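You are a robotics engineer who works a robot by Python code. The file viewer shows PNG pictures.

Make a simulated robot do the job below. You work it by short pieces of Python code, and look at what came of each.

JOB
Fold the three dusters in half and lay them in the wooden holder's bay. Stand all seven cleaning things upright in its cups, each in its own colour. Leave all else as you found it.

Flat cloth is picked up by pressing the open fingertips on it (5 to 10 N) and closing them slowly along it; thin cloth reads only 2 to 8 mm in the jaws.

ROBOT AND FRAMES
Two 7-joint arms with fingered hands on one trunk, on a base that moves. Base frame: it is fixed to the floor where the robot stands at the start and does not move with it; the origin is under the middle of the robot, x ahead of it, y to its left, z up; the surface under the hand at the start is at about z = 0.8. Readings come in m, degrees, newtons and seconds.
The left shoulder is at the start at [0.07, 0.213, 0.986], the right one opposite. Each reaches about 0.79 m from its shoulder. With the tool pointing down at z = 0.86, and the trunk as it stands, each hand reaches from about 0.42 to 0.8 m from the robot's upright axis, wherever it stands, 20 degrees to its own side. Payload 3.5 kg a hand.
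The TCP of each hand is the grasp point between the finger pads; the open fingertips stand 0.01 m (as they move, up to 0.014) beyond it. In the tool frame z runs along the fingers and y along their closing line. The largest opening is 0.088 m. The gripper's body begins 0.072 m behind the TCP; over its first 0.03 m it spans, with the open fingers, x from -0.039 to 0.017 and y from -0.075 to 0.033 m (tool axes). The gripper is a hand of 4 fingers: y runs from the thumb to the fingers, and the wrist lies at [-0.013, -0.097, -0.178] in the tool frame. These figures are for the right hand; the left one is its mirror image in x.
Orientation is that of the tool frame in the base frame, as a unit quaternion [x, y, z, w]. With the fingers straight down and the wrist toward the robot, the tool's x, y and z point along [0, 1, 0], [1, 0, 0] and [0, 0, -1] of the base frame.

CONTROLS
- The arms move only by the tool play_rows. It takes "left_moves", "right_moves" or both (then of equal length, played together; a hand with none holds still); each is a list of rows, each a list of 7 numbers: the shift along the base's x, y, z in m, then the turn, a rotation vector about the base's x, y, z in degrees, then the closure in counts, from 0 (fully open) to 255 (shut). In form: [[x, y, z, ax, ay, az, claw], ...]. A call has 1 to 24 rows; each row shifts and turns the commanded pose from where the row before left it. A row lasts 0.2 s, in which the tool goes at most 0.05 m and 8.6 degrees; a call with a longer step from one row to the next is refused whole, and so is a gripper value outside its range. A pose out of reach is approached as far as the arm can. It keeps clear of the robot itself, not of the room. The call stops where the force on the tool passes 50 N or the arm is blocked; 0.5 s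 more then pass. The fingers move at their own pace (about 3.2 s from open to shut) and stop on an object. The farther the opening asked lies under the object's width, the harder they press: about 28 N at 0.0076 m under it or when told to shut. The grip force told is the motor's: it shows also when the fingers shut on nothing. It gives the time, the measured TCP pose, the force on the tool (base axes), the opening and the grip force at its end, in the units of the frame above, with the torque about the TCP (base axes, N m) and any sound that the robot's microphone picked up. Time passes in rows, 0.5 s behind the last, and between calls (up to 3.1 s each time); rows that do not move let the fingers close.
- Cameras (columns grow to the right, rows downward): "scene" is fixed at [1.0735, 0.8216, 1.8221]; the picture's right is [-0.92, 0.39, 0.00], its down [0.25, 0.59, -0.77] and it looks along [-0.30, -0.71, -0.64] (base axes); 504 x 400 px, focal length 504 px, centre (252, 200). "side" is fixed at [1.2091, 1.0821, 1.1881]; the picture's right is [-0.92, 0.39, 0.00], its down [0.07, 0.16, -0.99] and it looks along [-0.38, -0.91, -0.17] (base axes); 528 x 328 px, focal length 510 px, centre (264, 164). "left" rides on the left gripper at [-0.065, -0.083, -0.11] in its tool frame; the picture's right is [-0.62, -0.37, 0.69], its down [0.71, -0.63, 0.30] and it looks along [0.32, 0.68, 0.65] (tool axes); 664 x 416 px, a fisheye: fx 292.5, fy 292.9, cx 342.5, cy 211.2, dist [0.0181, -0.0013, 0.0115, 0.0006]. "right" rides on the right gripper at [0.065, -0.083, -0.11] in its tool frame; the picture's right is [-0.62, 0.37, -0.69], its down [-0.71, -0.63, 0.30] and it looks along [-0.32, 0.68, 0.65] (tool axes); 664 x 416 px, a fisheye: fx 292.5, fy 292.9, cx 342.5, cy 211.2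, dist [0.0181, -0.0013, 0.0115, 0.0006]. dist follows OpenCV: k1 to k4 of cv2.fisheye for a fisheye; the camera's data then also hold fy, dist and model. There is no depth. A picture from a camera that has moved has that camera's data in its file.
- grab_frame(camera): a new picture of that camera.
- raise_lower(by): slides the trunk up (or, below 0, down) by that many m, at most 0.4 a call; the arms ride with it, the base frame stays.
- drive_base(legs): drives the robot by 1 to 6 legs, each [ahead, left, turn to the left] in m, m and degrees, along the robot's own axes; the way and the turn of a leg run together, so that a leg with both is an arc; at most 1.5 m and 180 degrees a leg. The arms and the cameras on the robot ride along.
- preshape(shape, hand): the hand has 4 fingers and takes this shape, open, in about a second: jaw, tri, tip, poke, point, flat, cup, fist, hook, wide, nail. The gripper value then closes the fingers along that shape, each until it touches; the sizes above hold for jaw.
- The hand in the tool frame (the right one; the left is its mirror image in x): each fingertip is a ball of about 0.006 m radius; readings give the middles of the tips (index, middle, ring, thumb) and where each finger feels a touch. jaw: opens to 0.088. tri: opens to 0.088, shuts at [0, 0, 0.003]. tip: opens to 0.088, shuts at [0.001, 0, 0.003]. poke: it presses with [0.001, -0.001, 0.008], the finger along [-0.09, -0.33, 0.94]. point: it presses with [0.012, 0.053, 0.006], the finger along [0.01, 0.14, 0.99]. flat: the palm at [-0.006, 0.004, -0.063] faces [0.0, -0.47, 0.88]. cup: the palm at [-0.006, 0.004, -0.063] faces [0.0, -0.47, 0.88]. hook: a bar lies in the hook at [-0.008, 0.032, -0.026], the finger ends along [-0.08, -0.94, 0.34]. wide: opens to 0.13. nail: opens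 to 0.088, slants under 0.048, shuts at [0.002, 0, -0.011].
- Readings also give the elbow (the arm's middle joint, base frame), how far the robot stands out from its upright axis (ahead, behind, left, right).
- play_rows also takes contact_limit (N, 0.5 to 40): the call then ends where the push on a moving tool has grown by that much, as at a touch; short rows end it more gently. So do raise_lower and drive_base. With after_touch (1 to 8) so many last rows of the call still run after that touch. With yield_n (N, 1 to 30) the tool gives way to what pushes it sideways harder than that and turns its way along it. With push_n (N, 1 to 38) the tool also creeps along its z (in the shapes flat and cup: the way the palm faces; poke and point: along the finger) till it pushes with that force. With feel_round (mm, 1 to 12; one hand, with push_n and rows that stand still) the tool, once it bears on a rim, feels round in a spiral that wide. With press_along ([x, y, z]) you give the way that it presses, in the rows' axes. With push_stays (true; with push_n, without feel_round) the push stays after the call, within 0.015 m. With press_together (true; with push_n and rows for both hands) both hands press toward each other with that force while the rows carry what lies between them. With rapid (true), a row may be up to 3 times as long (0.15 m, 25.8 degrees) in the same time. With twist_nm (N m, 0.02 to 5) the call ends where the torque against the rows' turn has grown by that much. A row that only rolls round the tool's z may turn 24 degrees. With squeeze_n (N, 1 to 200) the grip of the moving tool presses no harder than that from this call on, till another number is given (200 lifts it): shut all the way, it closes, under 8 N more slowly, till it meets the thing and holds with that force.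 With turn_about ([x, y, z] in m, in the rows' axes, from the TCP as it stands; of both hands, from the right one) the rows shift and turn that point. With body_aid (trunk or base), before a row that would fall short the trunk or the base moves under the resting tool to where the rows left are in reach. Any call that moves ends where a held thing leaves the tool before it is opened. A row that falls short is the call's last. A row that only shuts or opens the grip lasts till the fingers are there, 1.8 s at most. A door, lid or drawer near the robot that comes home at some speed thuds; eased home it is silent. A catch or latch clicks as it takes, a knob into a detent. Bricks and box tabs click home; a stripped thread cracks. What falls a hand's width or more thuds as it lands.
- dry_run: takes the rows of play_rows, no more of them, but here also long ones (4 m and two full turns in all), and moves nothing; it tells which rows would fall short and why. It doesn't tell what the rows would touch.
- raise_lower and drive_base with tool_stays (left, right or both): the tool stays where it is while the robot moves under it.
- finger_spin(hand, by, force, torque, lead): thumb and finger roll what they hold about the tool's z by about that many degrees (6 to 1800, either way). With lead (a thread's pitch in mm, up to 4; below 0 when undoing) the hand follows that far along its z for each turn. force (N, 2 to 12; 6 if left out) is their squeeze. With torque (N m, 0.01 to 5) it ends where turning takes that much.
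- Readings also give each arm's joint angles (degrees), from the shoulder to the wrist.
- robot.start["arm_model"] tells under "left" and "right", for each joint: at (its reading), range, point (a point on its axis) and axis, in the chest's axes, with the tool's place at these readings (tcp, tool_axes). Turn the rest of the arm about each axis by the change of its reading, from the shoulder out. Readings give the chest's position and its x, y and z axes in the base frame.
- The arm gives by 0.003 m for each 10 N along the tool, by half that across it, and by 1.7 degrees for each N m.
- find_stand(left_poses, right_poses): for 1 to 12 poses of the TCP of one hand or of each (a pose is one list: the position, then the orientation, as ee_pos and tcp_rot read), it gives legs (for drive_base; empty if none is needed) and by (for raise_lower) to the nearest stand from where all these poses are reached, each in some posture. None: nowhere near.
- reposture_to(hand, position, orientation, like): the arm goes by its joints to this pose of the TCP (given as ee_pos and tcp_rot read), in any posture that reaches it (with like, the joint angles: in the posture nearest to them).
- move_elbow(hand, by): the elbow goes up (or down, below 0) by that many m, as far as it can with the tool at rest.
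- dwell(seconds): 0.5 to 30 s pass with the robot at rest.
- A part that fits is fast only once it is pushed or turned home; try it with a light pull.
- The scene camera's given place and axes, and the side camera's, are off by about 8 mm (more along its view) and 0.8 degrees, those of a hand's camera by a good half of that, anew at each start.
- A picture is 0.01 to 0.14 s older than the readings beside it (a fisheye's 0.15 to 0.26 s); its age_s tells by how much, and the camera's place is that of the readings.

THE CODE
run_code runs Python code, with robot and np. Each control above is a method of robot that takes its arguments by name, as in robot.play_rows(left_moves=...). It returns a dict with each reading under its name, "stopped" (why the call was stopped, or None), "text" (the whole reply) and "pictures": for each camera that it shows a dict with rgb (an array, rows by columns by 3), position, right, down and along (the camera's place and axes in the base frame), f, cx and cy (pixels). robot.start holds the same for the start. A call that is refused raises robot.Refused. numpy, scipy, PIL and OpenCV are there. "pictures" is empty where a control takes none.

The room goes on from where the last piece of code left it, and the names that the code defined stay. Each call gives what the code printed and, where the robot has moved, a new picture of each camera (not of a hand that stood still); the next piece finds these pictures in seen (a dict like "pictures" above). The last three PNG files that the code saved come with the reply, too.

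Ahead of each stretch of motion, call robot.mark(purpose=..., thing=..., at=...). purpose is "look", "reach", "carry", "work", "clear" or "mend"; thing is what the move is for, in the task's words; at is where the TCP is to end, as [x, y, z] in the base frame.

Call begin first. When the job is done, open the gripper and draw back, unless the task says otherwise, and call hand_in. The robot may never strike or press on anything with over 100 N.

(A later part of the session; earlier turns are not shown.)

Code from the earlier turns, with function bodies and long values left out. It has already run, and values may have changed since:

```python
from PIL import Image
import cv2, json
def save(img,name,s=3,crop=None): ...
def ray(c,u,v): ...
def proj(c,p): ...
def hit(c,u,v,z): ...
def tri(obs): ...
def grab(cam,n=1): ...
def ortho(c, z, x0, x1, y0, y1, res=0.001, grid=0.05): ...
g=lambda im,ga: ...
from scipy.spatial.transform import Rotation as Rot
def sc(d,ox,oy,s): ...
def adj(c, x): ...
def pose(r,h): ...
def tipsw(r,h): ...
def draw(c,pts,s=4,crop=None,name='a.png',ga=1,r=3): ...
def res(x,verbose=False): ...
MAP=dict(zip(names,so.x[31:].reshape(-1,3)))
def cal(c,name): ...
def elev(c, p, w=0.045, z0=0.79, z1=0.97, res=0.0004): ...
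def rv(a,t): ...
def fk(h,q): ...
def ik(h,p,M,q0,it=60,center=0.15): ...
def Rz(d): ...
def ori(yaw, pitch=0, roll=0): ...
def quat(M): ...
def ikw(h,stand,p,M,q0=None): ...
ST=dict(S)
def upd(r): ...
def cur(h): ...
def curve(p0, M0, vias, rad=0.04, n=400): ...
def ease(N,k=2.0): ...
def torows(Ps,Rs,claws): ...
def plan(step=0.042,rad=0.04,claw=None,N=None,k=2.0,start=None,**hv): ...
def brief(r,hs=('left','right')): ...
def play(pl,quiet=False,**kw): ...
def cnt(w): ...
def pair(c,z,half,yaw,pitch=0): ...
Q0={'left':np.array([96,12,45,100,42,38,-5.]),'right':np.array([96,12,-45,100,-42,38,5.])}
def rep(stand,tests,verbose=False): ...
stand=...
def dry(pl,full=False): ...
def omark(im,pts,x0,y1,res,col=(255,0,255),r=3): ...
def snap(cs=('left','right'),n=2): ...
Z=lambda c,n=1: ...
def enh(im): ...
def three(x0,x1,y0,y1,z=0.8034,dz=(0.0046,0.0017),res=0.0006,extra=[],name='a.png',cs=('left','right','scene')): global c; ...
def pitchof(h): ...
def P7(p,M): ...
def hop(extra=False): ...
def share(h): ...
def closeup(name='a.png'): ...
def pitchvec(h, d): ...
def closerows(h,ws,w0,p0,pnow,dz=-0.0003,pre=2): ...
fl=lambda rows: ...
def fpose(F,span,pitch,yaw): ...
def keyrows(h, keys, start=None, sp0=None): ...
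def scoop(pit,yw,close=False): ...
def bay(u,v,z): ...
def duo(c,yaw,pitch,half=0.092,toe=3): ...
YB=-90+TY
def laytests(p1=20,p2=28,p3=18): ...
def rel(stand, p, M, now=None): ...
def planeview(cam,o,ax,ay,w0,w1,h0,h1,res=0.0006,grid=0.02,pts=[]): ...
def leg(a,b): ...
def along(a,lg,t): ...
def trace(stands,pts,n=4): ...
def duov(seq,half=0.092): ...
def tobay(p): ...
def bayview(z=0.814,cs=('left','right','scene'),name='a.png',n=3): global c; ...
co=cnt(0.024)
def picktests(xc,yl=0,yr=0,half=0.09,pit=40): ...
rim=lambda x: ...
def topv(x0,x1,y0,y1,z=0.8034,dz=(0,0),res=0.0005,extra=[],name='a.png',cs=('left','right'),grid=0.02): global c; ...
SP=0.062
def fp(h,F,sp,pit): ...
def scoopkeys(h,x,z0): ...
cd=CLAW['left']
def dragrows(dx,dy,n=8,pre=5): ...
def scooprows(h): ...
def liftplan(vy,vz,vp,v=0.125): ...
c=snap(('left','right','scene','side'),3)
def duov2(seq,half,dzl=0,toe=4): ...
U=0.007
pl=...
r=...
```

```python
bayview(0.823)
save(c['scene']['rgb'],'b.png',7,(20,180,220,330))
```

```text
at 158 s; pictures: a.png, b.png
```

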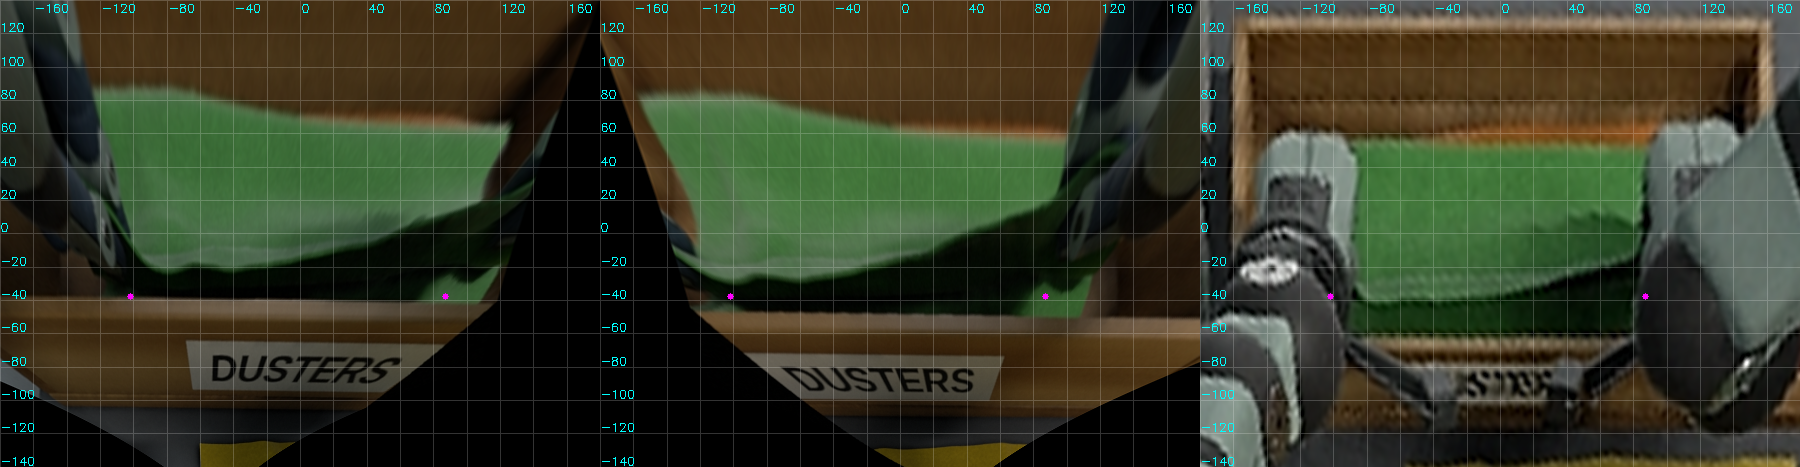

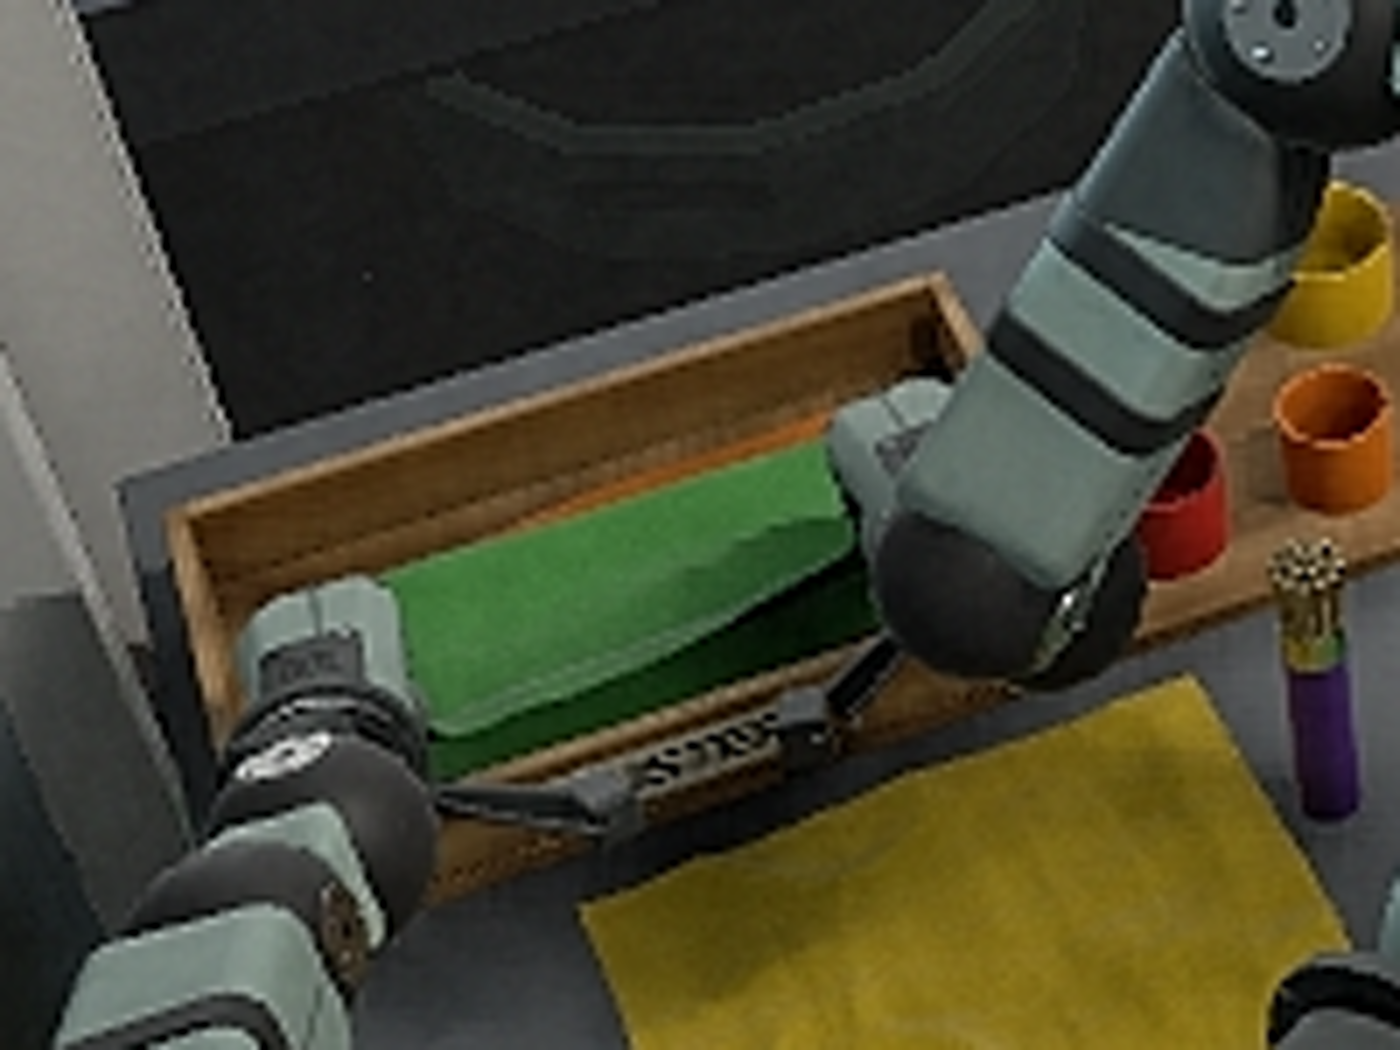

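```python
def release(U,v,z,half,pit=25,end=(0.11,0.97,8)):
    s1=duo(bay(U,v+0.002,z+0.004),YB,pit,half,4)
    p1=plan(**{h:[s1[h]] for h in s1},N=4,claw=co,k=0)
    p2=plan(start=s1,**duov2([(U,v+0.018,z+0.019,pit-2),(U,v+0.028,z+0.065,18),(U,*end)],half),rad=0.02,step=0.026,claw=co)
    return {k:p1[k]+p2[k] for k in p1}
robot.mark(purpose='clear',thing='green duster',at=list(bay(U,0.11,0.97)))
pl=release(U,0.037,0.844,0.094);r=dry(pl)
if 'every row' in r['text']: r=play(pl)
```

```text
every row is in reach
t 160.6 stopped None base [0.7802, 0.3905, -62.6] chest z 1.1578
left [1.1622, -0.0855, 0.9703] F [-0.4, 0.0, -0.4] T [-0.04, -0.02, 0.02] w 0.0244 gf 0.1 q [92.6, 41.2, 93.0, 95.0, 52.8, 15.8, -70.1]
right [0.9745, -0.0942, 0.9707] F [-0.2, 0.1, 0.2] T [0.02, -0.02, 0.01] w 0.025 gf 0.1 q [129.1, -3.6, 51.3, 107.1, 67.4, 10.5, 35.2]
  left joints allow a turn about the tool's z of : [110.0, -100.0]
  right joints allow a turn about the tool's z of : [40.0, -220.0]
  stops so far : 1
at 161 s; pictures: scene, right, left, side
```

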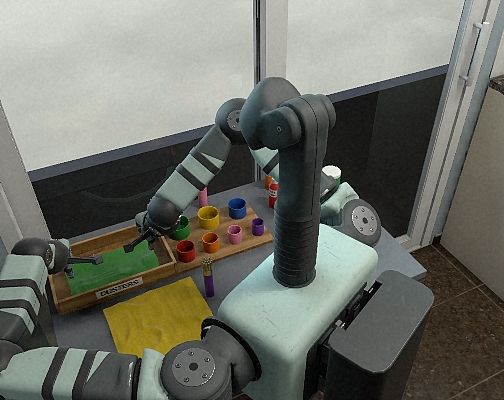

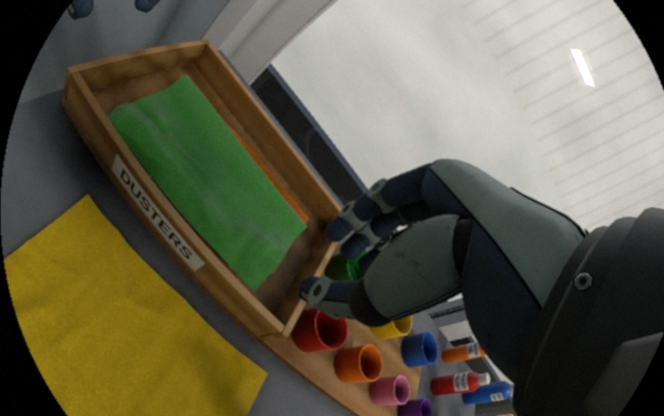

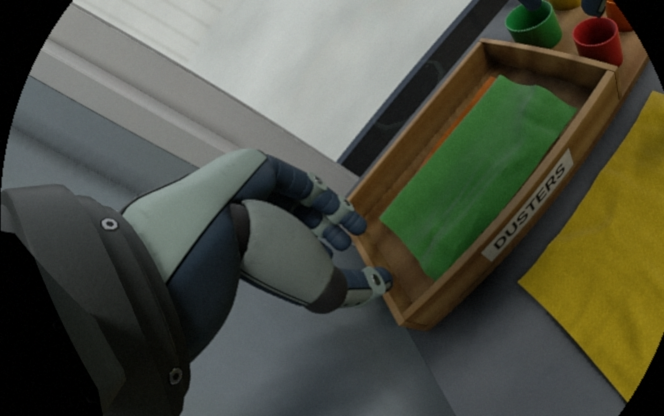

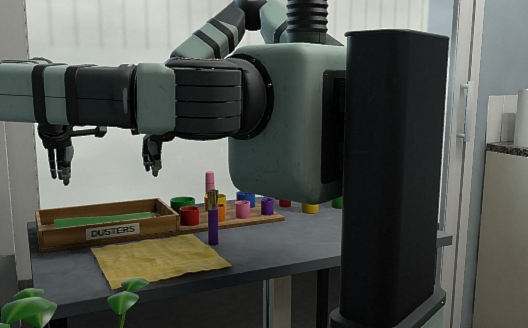

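```python
bayview(0.823)
save(c['scene']['rgb'],'b.png',7,(20,180,220,330))
```

```text
at 161 s; pictures: a.png, b.png
```

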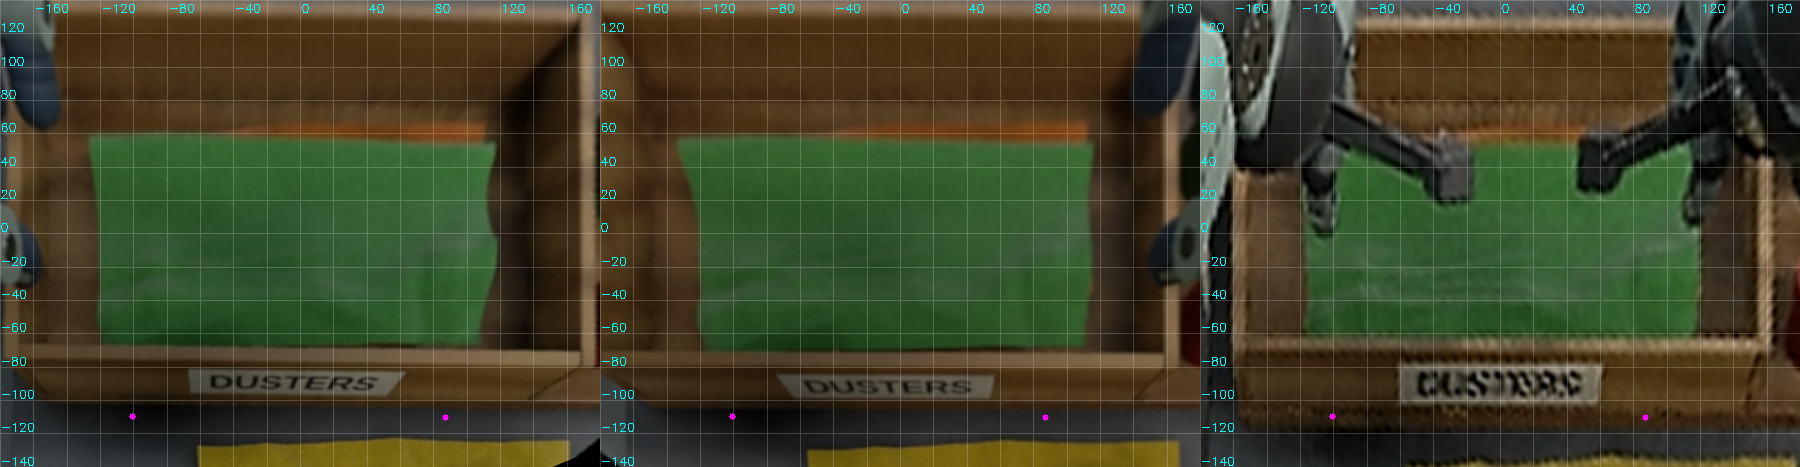

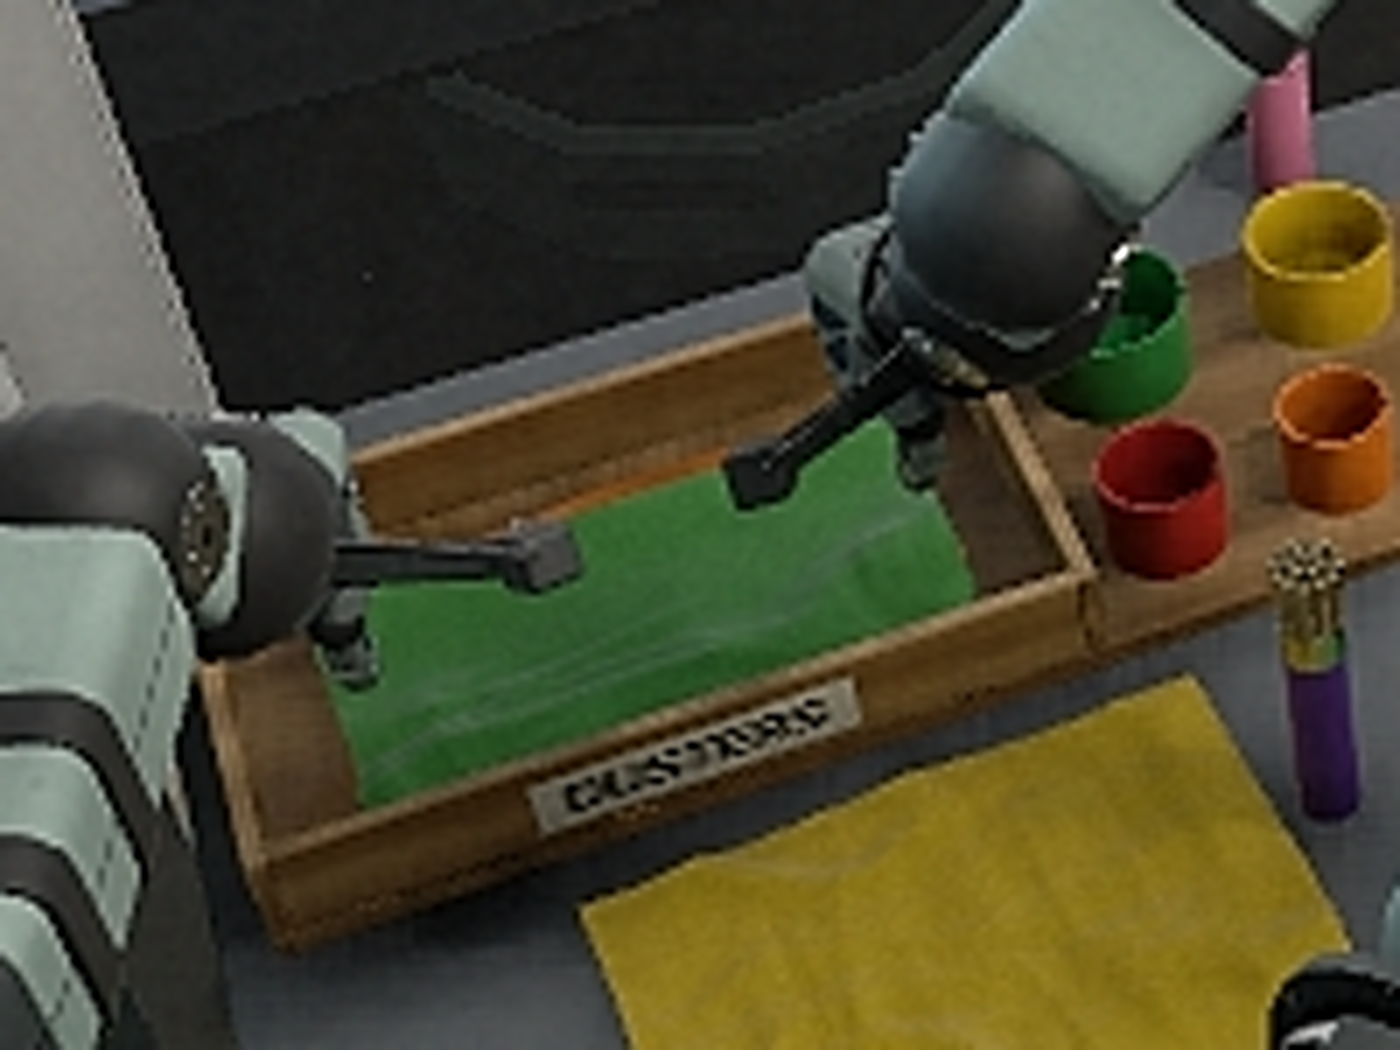

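```python
import inspect
c=snap(('scene','side','left','right'),3)
Image.fromarray(cv2.resize(c['scene']['rgb'].astype(np.uint8),None,fx=2.6,fy=2.6,interpolation=cv2.INTER_CUBIC)).save('a.png')
Image.fromarray(np.hstack([enh(c['left']['rgb']),enh(c['right']['rgb'])])).save('b.png')
print({k:ST[k] for k in ['robot x, y, heading','stands out','chest position','left_joint angles','right_joint angles','trunk travel left (down, up)']})
print(MAP)
print(SP,cd,co)
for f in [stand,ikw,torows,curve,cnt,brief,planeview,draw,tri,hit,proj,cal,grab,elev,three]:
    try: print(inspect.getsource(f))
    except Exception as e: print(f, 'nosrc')
```

```text
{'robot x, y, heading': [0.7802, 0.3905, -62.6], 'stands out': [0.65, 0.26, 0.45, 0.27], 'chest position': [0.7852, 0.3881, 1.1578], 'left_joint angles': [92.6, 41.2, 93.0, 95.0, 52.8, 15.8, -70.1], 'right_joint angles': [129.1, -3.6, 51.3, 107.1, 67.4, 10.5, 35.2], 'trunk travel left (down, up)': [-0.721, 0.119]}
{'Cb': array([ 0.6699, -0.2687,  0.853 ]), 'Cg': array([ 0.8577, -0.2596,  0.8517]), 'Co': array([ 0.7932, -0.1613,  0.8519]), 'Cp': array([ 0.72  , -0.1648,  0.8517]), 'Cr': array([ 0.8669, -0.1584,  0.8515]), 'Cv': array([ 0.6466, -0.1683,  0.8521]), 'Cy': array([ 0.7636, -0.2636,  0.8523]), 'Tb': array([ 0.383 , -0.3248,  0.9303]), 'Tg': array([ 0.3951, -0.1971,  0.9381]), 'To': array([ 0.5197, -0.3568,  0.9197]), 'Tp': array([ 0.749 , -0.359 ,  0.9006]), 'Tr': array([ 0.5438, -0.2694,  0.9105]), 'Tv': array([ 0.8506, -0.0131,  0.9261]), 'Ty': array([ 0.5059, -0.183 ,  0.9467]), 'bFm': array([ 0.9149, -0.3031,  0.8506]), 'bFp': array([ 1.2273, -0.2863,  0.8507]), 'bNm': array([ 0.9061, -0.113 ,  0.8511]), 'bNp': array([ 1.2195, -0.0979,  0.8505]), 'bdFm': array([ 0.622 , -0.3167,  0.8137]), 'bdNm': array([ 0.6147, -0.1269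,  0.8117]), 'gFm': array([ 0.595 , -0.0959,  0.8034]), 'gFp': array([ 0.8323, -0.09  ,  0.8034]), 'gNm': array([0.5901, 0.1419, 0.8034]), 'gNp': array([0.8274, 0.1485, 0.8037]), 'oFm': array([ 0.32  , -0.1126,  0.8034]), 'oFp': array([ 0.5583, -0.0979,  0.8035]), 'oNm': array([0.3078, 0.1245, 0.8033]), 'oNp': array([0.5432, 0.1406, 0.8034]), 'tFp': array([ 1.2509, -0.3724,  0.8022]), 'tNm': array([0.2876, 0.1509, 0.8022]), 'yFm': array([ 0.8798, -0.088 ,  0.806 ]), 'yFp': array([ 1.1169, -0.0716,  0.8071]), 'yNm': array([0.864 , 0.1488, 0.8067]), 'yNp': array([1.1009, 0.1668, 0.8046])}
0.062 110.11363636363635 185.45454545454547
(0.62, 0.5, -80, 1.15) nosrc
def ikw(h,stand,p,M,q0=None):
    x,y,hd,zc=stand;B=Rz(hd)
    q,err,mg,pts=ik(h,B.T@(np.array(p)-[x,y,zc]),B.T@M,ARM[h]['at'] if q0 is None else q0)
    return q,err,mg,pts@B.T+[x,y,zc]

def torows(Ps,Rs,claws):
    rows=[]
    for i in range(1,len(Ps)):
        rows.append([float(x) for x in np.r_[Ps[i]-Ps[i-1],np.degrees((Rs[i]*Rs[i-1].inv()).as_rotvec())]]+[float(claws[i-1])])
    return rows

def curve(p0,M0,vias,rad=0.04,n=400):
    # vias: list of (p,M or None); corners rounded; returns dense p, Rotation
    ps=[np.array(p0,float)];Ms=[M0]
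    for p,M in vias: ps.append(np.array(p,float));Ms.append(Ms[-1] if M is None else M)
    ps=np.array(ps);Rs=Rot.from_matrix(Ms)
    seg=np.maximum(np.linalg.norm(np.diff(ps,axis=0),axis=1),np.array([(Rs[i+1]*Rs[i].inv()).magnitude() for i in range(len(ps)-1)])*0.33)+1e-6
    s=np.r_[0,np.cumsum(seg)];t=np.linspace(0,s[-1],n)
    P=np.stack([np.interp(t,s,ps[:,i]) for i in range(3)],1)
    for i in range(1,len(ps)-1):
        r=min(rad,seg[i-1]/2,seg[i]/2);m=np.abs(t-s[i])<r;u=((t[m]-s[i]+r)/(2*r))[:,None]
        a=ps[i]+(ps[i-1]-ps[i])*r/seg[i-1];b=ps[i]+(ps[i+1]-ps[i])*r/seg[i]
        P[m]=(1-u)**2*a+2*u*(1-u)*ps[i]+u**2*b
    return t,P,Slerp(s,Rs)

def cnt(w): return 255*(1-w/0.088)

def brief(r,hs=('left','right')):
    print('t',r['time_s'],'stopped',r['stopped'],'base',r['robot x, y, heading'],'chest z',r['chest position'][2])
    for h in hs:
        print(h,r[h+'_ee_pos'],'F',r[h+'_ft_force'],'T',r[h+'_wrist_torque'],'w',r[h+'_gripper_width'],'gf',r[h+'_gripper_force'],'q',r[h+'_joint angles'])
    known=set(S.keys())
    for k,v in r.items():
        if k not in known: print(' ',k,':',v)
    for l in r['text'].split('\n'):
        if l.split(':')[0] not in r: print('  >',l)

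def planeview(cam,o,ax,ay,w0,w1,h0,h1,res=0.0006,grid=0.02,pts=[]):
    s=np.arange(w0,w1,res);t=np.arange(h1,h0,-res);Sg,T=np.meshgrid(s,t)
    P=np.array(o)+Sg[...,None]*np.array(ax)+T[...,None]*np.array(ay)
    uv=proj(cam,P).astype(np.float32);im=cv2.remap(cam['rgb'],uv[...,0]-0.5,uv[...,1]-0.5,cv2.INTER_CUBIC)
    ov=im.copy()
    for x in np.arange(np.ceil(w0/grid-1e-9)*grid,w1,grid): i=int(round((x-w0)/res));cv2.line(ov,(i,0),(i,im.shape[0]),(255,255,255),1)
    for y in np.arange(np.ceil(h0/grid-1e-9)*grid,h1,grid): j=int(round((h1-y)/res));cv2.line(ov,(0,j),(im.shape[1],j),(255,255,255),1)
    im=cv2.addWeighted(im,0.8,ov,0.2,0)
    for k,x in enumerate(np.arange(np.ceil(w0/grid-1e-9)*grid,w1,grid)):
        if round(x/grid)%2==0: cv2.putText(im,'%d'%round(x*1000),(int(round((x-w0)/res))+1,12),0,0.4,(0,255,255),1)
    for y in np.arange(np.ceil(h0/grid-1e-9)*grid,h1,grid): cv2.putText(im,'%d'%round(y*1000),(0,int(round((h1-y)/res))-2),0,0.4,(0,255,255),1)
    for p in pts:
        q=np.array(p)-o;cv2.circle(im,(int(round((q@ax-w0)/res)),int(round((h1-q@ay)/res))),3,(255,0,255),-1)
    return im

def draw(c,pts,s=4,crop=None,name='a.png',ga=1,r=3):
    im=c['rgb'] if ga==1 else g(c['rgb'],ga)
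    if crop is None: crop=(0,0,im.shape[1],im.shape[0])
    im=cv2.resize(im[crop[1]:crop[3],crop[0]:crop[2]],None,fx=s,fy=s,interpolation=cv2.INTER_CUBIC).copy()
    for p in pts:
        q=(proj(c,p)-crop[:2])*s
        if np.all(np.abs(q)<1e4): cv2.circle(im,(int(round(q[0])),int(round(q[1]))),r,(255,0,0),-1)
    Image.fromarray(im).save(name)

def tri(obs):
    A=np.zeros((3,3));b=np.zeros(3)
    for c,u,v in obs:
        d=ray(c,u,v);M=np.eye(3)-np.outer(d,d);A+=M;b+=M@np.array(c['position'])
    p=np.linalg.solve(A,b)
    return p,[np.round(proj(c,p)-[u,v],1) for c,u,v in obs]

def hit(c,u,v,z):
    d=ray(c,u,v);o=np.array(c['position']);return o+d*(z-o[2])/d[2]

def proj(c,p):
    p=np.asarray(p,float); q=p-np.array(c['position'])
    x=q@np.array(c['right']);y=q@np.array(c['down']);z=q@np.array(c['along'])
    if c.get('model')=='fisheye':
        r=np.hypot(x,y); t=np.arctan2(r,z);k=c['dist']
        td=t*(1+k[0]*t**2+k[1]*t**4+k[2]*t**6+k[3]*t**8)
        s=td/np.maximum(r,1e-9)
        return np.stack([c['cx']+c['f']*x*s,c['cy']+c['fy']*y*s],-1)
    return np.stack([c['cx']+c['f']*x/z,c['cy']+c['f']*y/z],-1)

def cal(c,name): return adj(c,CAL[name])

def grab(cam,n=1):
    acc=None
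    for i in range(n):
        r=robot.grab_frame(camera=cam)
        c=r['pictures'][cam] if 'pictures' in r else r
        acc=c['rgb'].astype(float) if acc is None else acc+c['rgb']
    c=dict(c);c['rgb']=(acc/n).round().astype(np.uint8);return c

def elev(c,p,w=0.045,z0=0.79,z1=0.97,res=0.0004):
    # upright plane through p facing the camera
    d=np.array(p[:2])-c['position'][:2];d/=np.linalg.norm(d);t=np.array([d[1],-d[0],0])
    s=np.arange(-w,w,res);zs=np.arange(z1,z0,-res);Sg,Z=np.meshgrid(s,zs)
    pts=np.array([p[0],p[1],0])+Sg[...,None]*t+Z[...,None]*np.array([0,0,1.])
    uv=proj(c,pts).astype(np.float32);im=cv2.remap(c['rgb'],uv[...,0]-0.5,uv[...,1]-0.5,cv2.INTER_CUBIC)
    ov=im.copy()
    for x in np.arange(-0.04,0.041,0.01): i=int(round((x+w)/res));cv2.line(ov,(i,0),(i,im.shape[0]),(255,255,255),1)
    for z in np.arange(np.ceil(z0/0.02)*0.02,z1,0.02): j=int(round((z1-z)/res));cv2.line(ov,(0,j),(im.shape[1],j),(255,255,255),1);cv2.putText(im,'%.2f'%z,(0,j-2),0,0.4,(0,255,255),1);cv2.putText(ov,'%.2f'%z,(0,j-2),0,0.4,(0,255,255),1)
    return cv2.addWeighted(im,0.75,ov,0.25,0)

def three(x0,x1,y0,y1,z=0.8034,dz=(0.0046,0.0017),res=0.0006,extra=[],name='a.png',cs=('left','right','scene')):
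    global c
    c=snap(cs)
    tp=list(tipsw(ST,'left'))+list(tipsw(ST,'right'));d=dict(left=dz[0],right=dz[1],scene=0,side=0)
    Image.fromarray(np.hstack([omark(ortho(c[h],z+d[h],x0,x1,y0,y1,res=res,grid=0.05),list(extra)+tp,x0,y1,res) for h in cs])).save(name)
at 161 s; pictures: a.png, b.png
```

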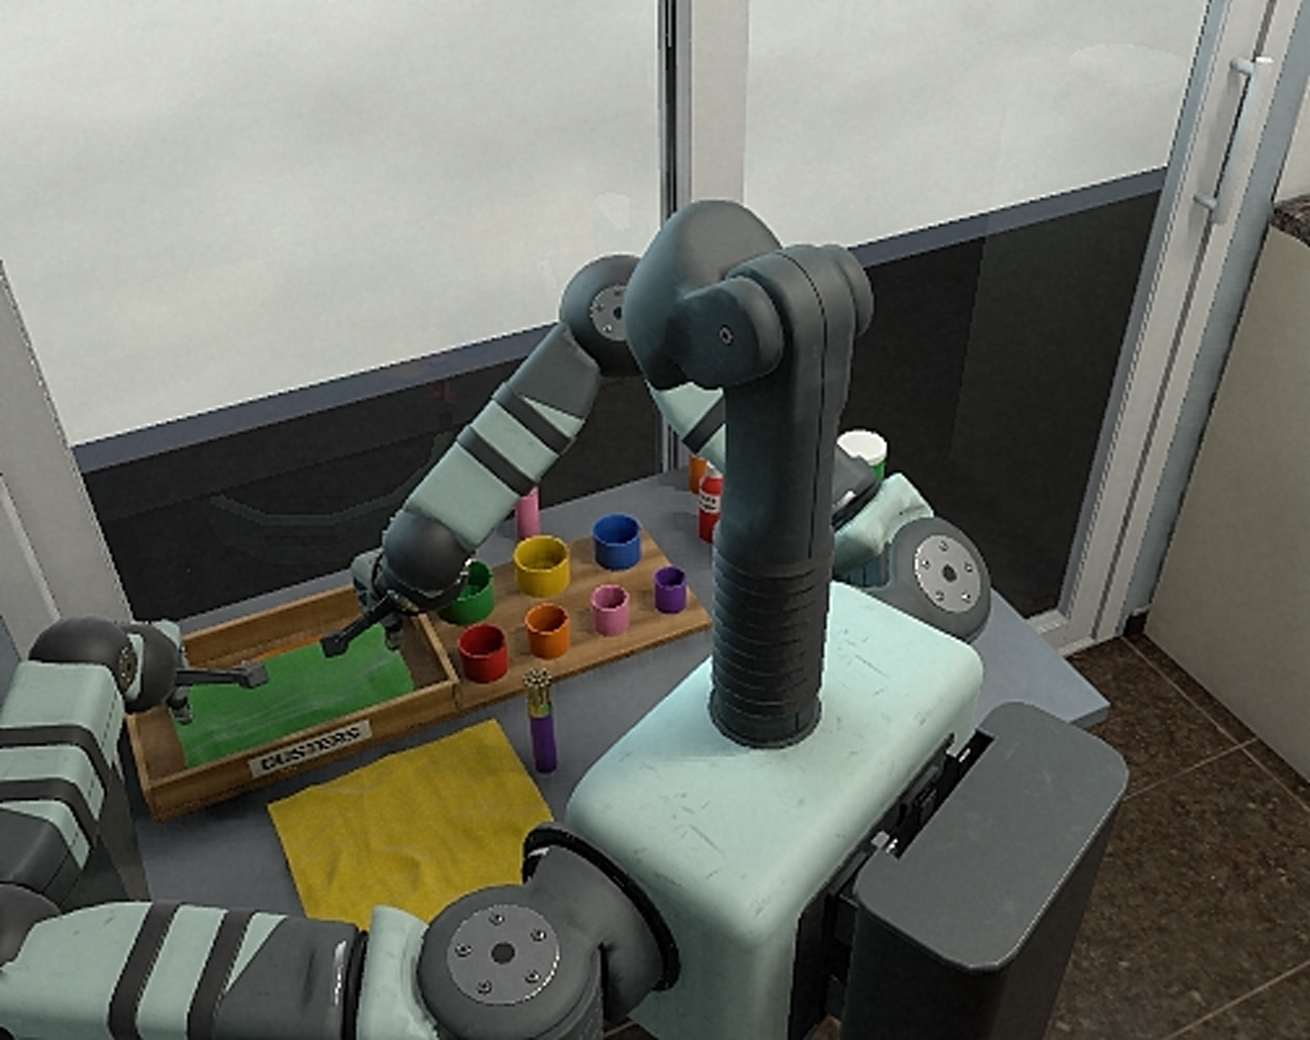

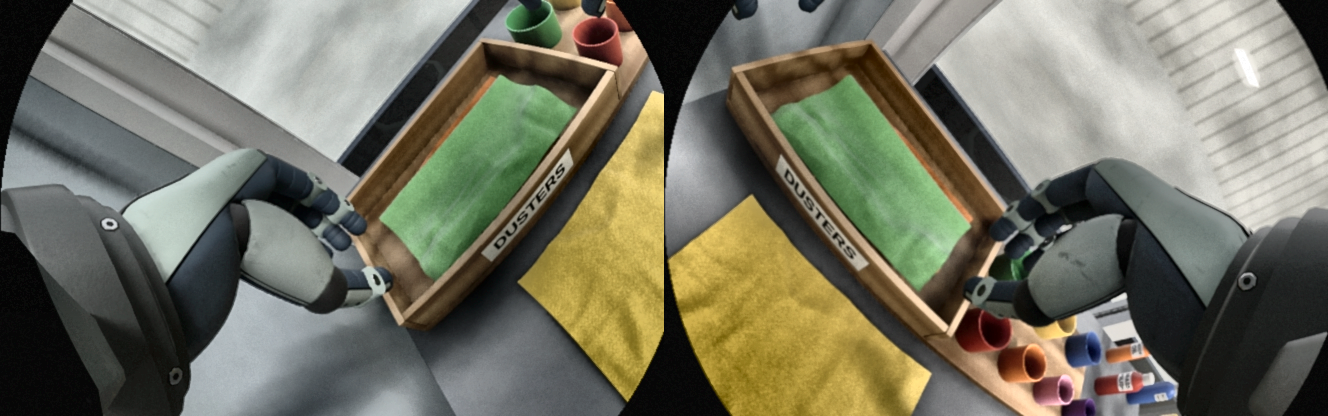

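```python
for st in [(0.62,0.67,-56,1.158),(0.63,0.66,-58,1.158),(0.63,0.68,-55,1.158),(0.64,0.62,-55,1.158),(0.66,0.60,-50,1.158),(0.62,0.62,-50,1.158),(0.62,0.66,-60,1.158)]:
    for yl,yr in [(12,18),(20,25)]:
        print(yl,yr,end=' ');rep(st,picktests(0.988,yl,yr))
print(Q0)
```

```text
12 18 (0.62, 0.67, -56, 1.158) pressl:18 pressr:19 dragl:33 dragr:19 scl:35 scr:23 cll:36 clr:26 upl:35 upr:22
20 25 (0.62, 0.67, -56, 1.158) pressl:17 pressr:20 dragl:32 dragr:21 scl:31 scr:26 cll:32 clr:27 upl:33 upr:24
12 18 (0.63, 0.66, -58, 1.158) pressl:27 pressr:19 dragl:37 dragr:19 scl:30 scr:22 cll:36 clr:24 upl:40 upr:22
20 25 (0.63, 0.66, -58, 1.158) pressl:26 pressr:20 dragl:37 dragr:21 scl:30 scr:25 cll:32 clr:27 upl:38 upr:24
12 18 (0.63, 0.68, -55, 1.158) pressl:9(!0.002) pressr:20 dragl:29 dragr:21 scl:33 scr:23 cll:33 clr:26 upl:31 upr:23
20 25 (0.63, 0.68, -55, 1.158) pressl:11 pressr:21 dragl:28 dragr:22 scl:29 scr:28 cll:31 clr:29 upl:29 upr:25
12 18 (0.64, 0.62, -55, 1.158) pressl:31 pressr:22 dragl:39 dragr:21 scl:22 scr:12 cll:28 clr:13 upl:43 upr:24
20 25 (0.64, 0.62, -55, 1.158) pressl:30 pressr:23 dragl:39 dragr:22 scl:24 scr:17 cll:28 clr:19 upl:41 upr:22
12 18 (0.66, 0.6, -50, 1.158) pressl:27 pressr:25 dragl:35 dragr:23 scl:21 scr:4 cll:27 clr:6 upl:39 upr:18
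20 25 (0.66, 0.6, -50, 1.158) pressl:26 pressr:27 dragl:34 dragr:25 scl:21 scr:8 cll:24 clr:11 upl:36 upr:16
12 18 (0.62, 0.62, -50, 1.158) pressl:22 pressr:23 dragl:33 dragr:22 scl:29 scr:10 cll:34 clr:11 upl:36 upr:23
20 25 (0.62, 0.62, -50, 1.158) pressl:22 pressr:24 dragl:32 dragr:23 scl:28 scr:15 cll:30 clr:17 upl:34 upr:21
12 18 (0.62, 0.66, -60, 1.158) pressl:31 pressr:16 dragl:41 dragr:17 scl:28 scr:22 cll:34 clr:24 upl:44 upr:20
20 25 (0.62, 0.66, -60, 1.158) pressl:30 pressr:17 dragl:40 dragr:18 scl:31 scr:21 cll:34 clr:22 upl:42 upr:22
{'left': array([ 96.,  12.,  45., 100.,  42.,  38.,  -5.]), 'right': array([ 96.,  12., -45., 100., -42.,  38.,   5.])}
at 161 s; pictures: none, as the robot has not moved
```

```python
for yl,yr in [(0,0),(3,6),(5,10),(8,12)]:
    print(yl,yr,end=' ');rep((0.62,0.66,-58,1.158),picktests(0.988,yl,yr))
print(ST['left_elbow'],ST['right_elbow'])
legs=trace([(0.66,0.50,-64),(0.62,0.66,-58)],[ST['left_elbow'],ST['right_elbow'],cur('left')[0],cur('right')[0]])
print(legs)
rep((0.62,0.66,-58,1.158),picktests(0.988,5,10),True)
Image.fromarray(cv2.resize(c['side']['rgb'].astype(np.uint8),None,fx=2.4,fy=2.4,interpolation=cv2.INTER_CUBIC)).save('a.png')
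```

```text
0 0 (0.62, 0.66, -58, 1.158) pressl:26 pressr:12 dragl:38 dragr:12 scl:27 scr:9 cll:31 clr:0 upl:41 upr:12
3 6 (0.62, 0.66, -58, 1.158) pressl:27 pressr:14 dragl:38 dragr:14 scl:27 scr:13 cll:32 clr:0(!0.065) upl:41 upr:16
5 10 (0.62, 0.66, -58, 1.158) pressl:27 pressr:16 dragl:38 dragr:16 scl:28 scr:17 cll:32 clr:0(!0.037) upl:41 upr:18
8 12 (0.62, 0.66, -58, 1.158) pressl:27 pressr:16 dragl:38 dragr:16 scl:28 scr:18 cll:33 clr:9 upl:41 upr:19
[1.2669, 0.292, 1.1701] [0.771, 0.038, 1.329]
[  0.75   0.42 -62.95] cab 0.36 ped 0.36 leg 0.49 [1.24 0.32] [0.74 0.07] [ 1.13 -0.06] [ 0.94 -0.07]
[  0.72   0.44 -63.3 ] cab 0.36 ped 0.39 leg 0.48 [1.21 0.34] [0.71 0.09] [ 1.1  -0.04] [ 0.91 -0.04]
[  0.69   0.47 -63.65] cab 0.37 ped 0.42 leg 0.48 [1.17 0.36] [0.67 0.12] [ 1.06 -0.01] [ 0.88 -0.02]
[  0.66   0.5  -64.  ] cab 0.38 ped 0.46 leg 0.48 [1.14 0.39] [0.64 0.15] [1.03 0.01] [0.84 0.01]
[  0.65   0.54 -62.5 ] cab 0.37 ped 0.47 leg 0.51 [1.14 0.44] [0.64 0.19] [1.03 0.07] [0.85 0.06]
[  0.64   0.58 -61.  ] cab 0.36 ped 0.49 leg 0.54 [1.13 0.5 ] [0.64 0.23] [1.04 0.12] [0.85 0.1 ]
[  0.63   0.62 -59.5 ] cab 0.36 ped 0.51 leg 0.57 [1.12 0.55] [0.64 0.27] [1.04 0.17] [0.85 0.15]
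[  0.62   0.66 -58.  ] cab 0.36 ped 0.54 leg 0.60 [1.11 0.6 ] [0.64 0.31] [1.04 0.22] [0.85 0.19]
[[-0.15183608786725317, -0.05818425797274344, -1.3999999999999986], [-0.15940436398769547, 0.042604215264709866, 6.0]]
press left [ 89.   4.  36.  37.  14. -23. -52.] 0.0 elbow [1.   0.47 1.13]
press right [101.  -7.  37.  69.  45.   6.   7.] 0.0 elbow [0.67 0.27 1.19]
drag left [ 98.  15.  37.  62.  14. -11. -54.] 0.0 elbow [1.04 0.5  1.17]
drag right [101.  -7.  45.  77.  53.  13.  11.] 0.0 elbow [0.68 0.27 1.2 ]
sc left [ 84.  19.  10.  69. -56.  32. -63.] 0.0 elbow [1.06 0.53 1.1 ]
sc right [ 65.   1.  70.  79.  53.  98. -12.] 0.0 elbow [0.63 0.28 1.03]
cl left [ 87.  19.  13.  70. -51.  30. -62.] 0.0 elbow [1.06 0.53 1.12]
cl right [68. -7. 70. 68. 84. 91. 27.] 0.037 elbow [0.67 0.3  1.04]
up left [120.  19.  48.  64.  22. -16. -53.] 0.0 elbow [1.04 0.54 1.29]
up right [138.  -5.  41.  87.  52.   0.  12.] 0.0 elbow [0.63 0.33 1.36]
(0.62, 0.66, -58, 1.158) pressl:27 pressr:16 dragl:38 dragr:16 scl:28 scr:17 cll:32 clr:0(!0.037) upl:41 upr:18
at 161 s; pictures: a.png
```

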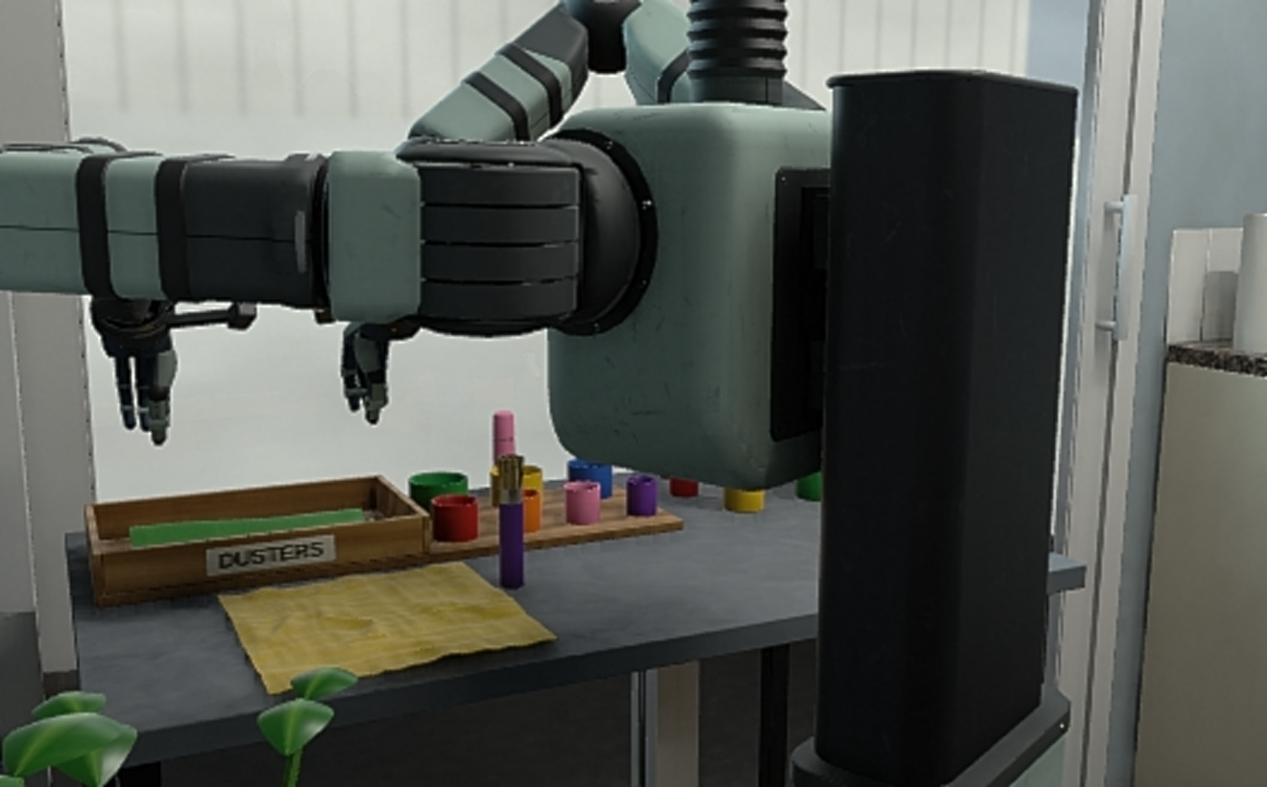

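```python
robot.mark(purpose='reach',thing='yellow duster',at=[0.90,0.14,0.82])
r=upd(robot.drive_base(legs=legs));brief(r)
topv(0.80,1.18,-0.10,0.24,z=0.805,res=0.0005,extra=[[x,rim(x),0.8] for x in np.arange(0.82,1.18,0.04)])
```

```text
t 163.6 stopped None base [0.6243, 0.6626, -58.0] chest z 1.1579
left [1.0406, 0.2161, 0.9708] F [0.1, -0.2, -0.5] T [-0.01, 0.04, 0.0] w 0.0244 gf 0.0 q [92.7, 41.2, 93.0, 95.0, 52.8, 15.8, -70.1]
right [0.854, 0.192, 0.9707] F [-0.1, 0.1, 0.0] T [-0.01, 0.0, 0.0] w 0.025 gf 0.1 q [129.1, -3.6, 51.3, 106.9, 67.5, 10.3, 34.9]
  stops so far : 1
at 164 s; pictures: scene, right, left, side, a.png
```

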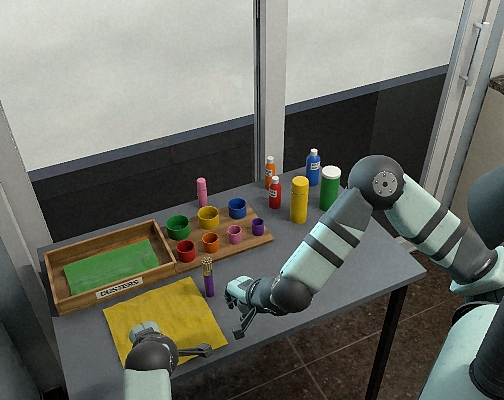

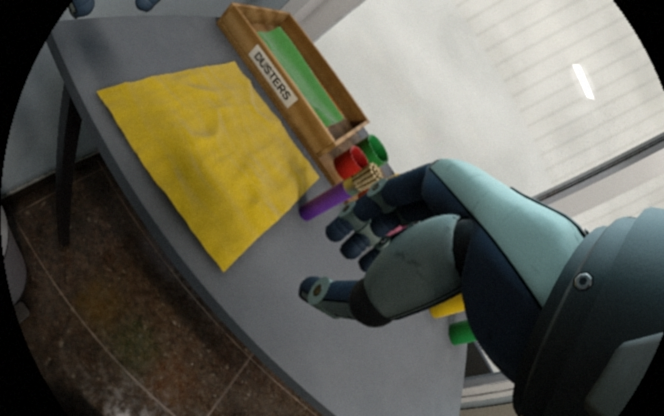

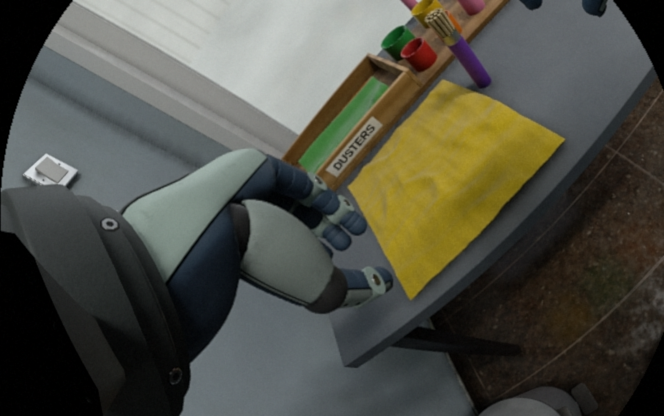

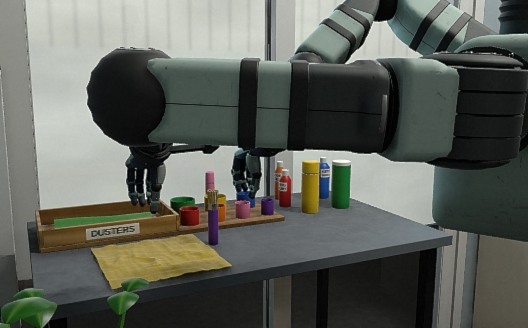

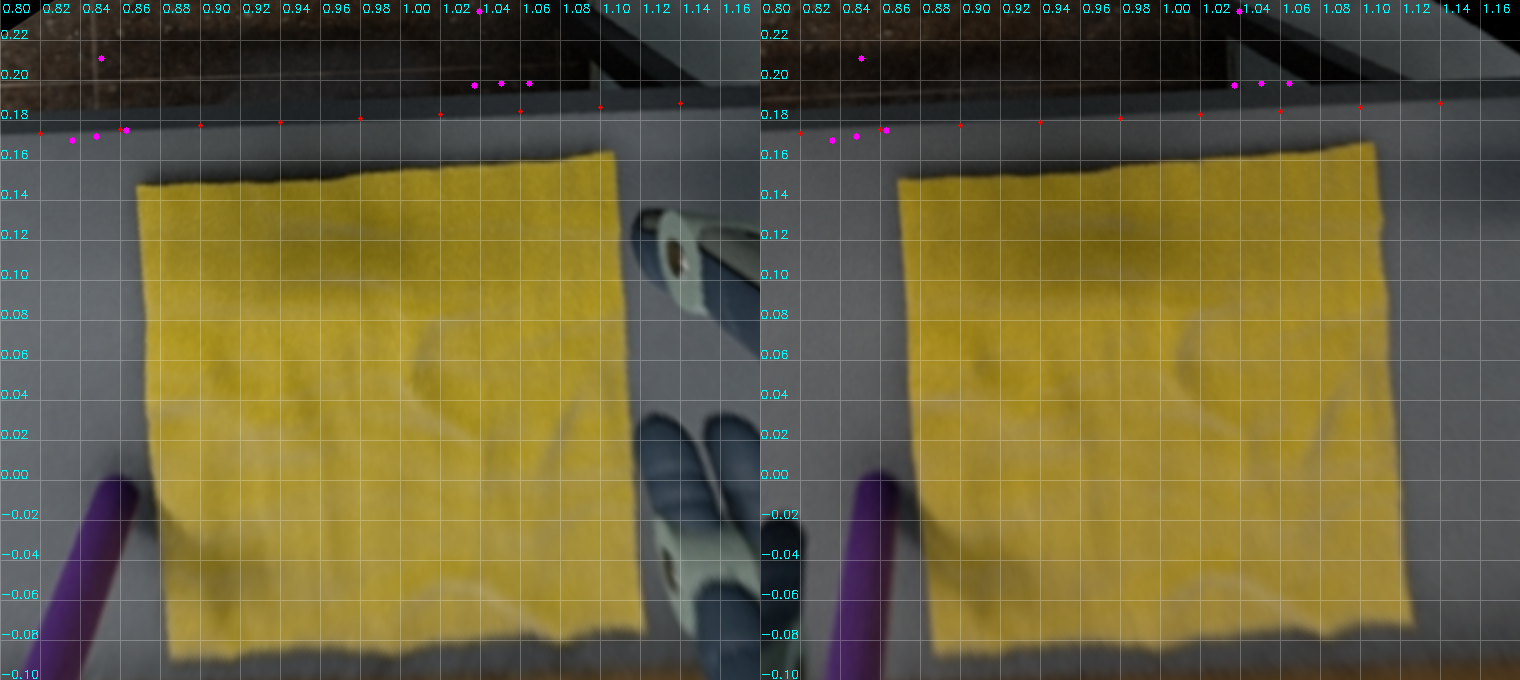

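```python
def edgeY(x): return 0.1495+(x-0.869)*(0.165-0.1495)/0.237
RIM={'left':0.1855,'right':0.177};XF={'left':1.083,'right':0.903};Z0={'left':0.8105,'right':0.8087}
for yl,yr in [(0,10),(5,12),(8,15),(10,20)]:
    YW={'left':YB-5+yl,'right':YB+5+yr}
    print(YW)
    for h in ('left','right'):
        x=XF[h]
        seq=[fp(h,[x,edgeY(x)-0.038,0.82],SP,-3),fp(h,[x,RIM[h]-0.016,0.81],SP,-3)]+[fp(h,*k) for k in scoopkeys(h,x,Z0[h])]+[([x,RIM[h]-0.01,0.86],ori(YW[h],34)),([x,RIM[h]-0.04,0.98],ori(YW[h],15)),([x,RIM[h]-0.05,1.08],ori(YW[h],20))]
        p,M=cur(h)
        rows=torows(np.array([p]+[s[0] for s in seq]),Rot.from_matrix([M]+[s[1] for s in seq]),[cd]*len(seq))
        r=robot.dry_run(**{h+'_moves':rows});print(h,[l for l in r['text'].split('\n') if 'fingertips' not in l])
```

```text
{'left': -92.2, 'right': -72.2}
left ['every row is in reach']
right ['right hand would fall short: row 4, 5, 6, 7 (row 4: joint 2, 5 at its end (1 is at the shoulder); short by 0.001 m and 4.0 degrees; another posture of the arm reaches the last pose; with body_aid the robot looks for a place from which the rows are in reach)']
{'left': -87.2, 'right': -70.2}
left ['every row is in reach']
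right ['right hand would fall short: row 6 (row 6: joint 2, 5 at its end (1 is at the shoulder); short by 0.021 m and 0.0 degrees; another posture of the arm reaches the last pose; with body_aid the robot looks for a place from which the rows are in reach)']
{'left': -84.2, 'right': -67.2}
left ['every row is in reach']
right ['right hand would fall short: row 6 (row 6: joint 2, 5 at its end (1 is at the shoulder); short by 0.011 m and 0.0 degrees; another posture of the arm reaches the last pose; with body_aid the robot looks for a place from which the rows are in reach)']
{'left': -82.2, 'right': -62.2}
left ['every row is in reach']
right ['every row is in reach']
at 164 s; pictures: scene, side
```

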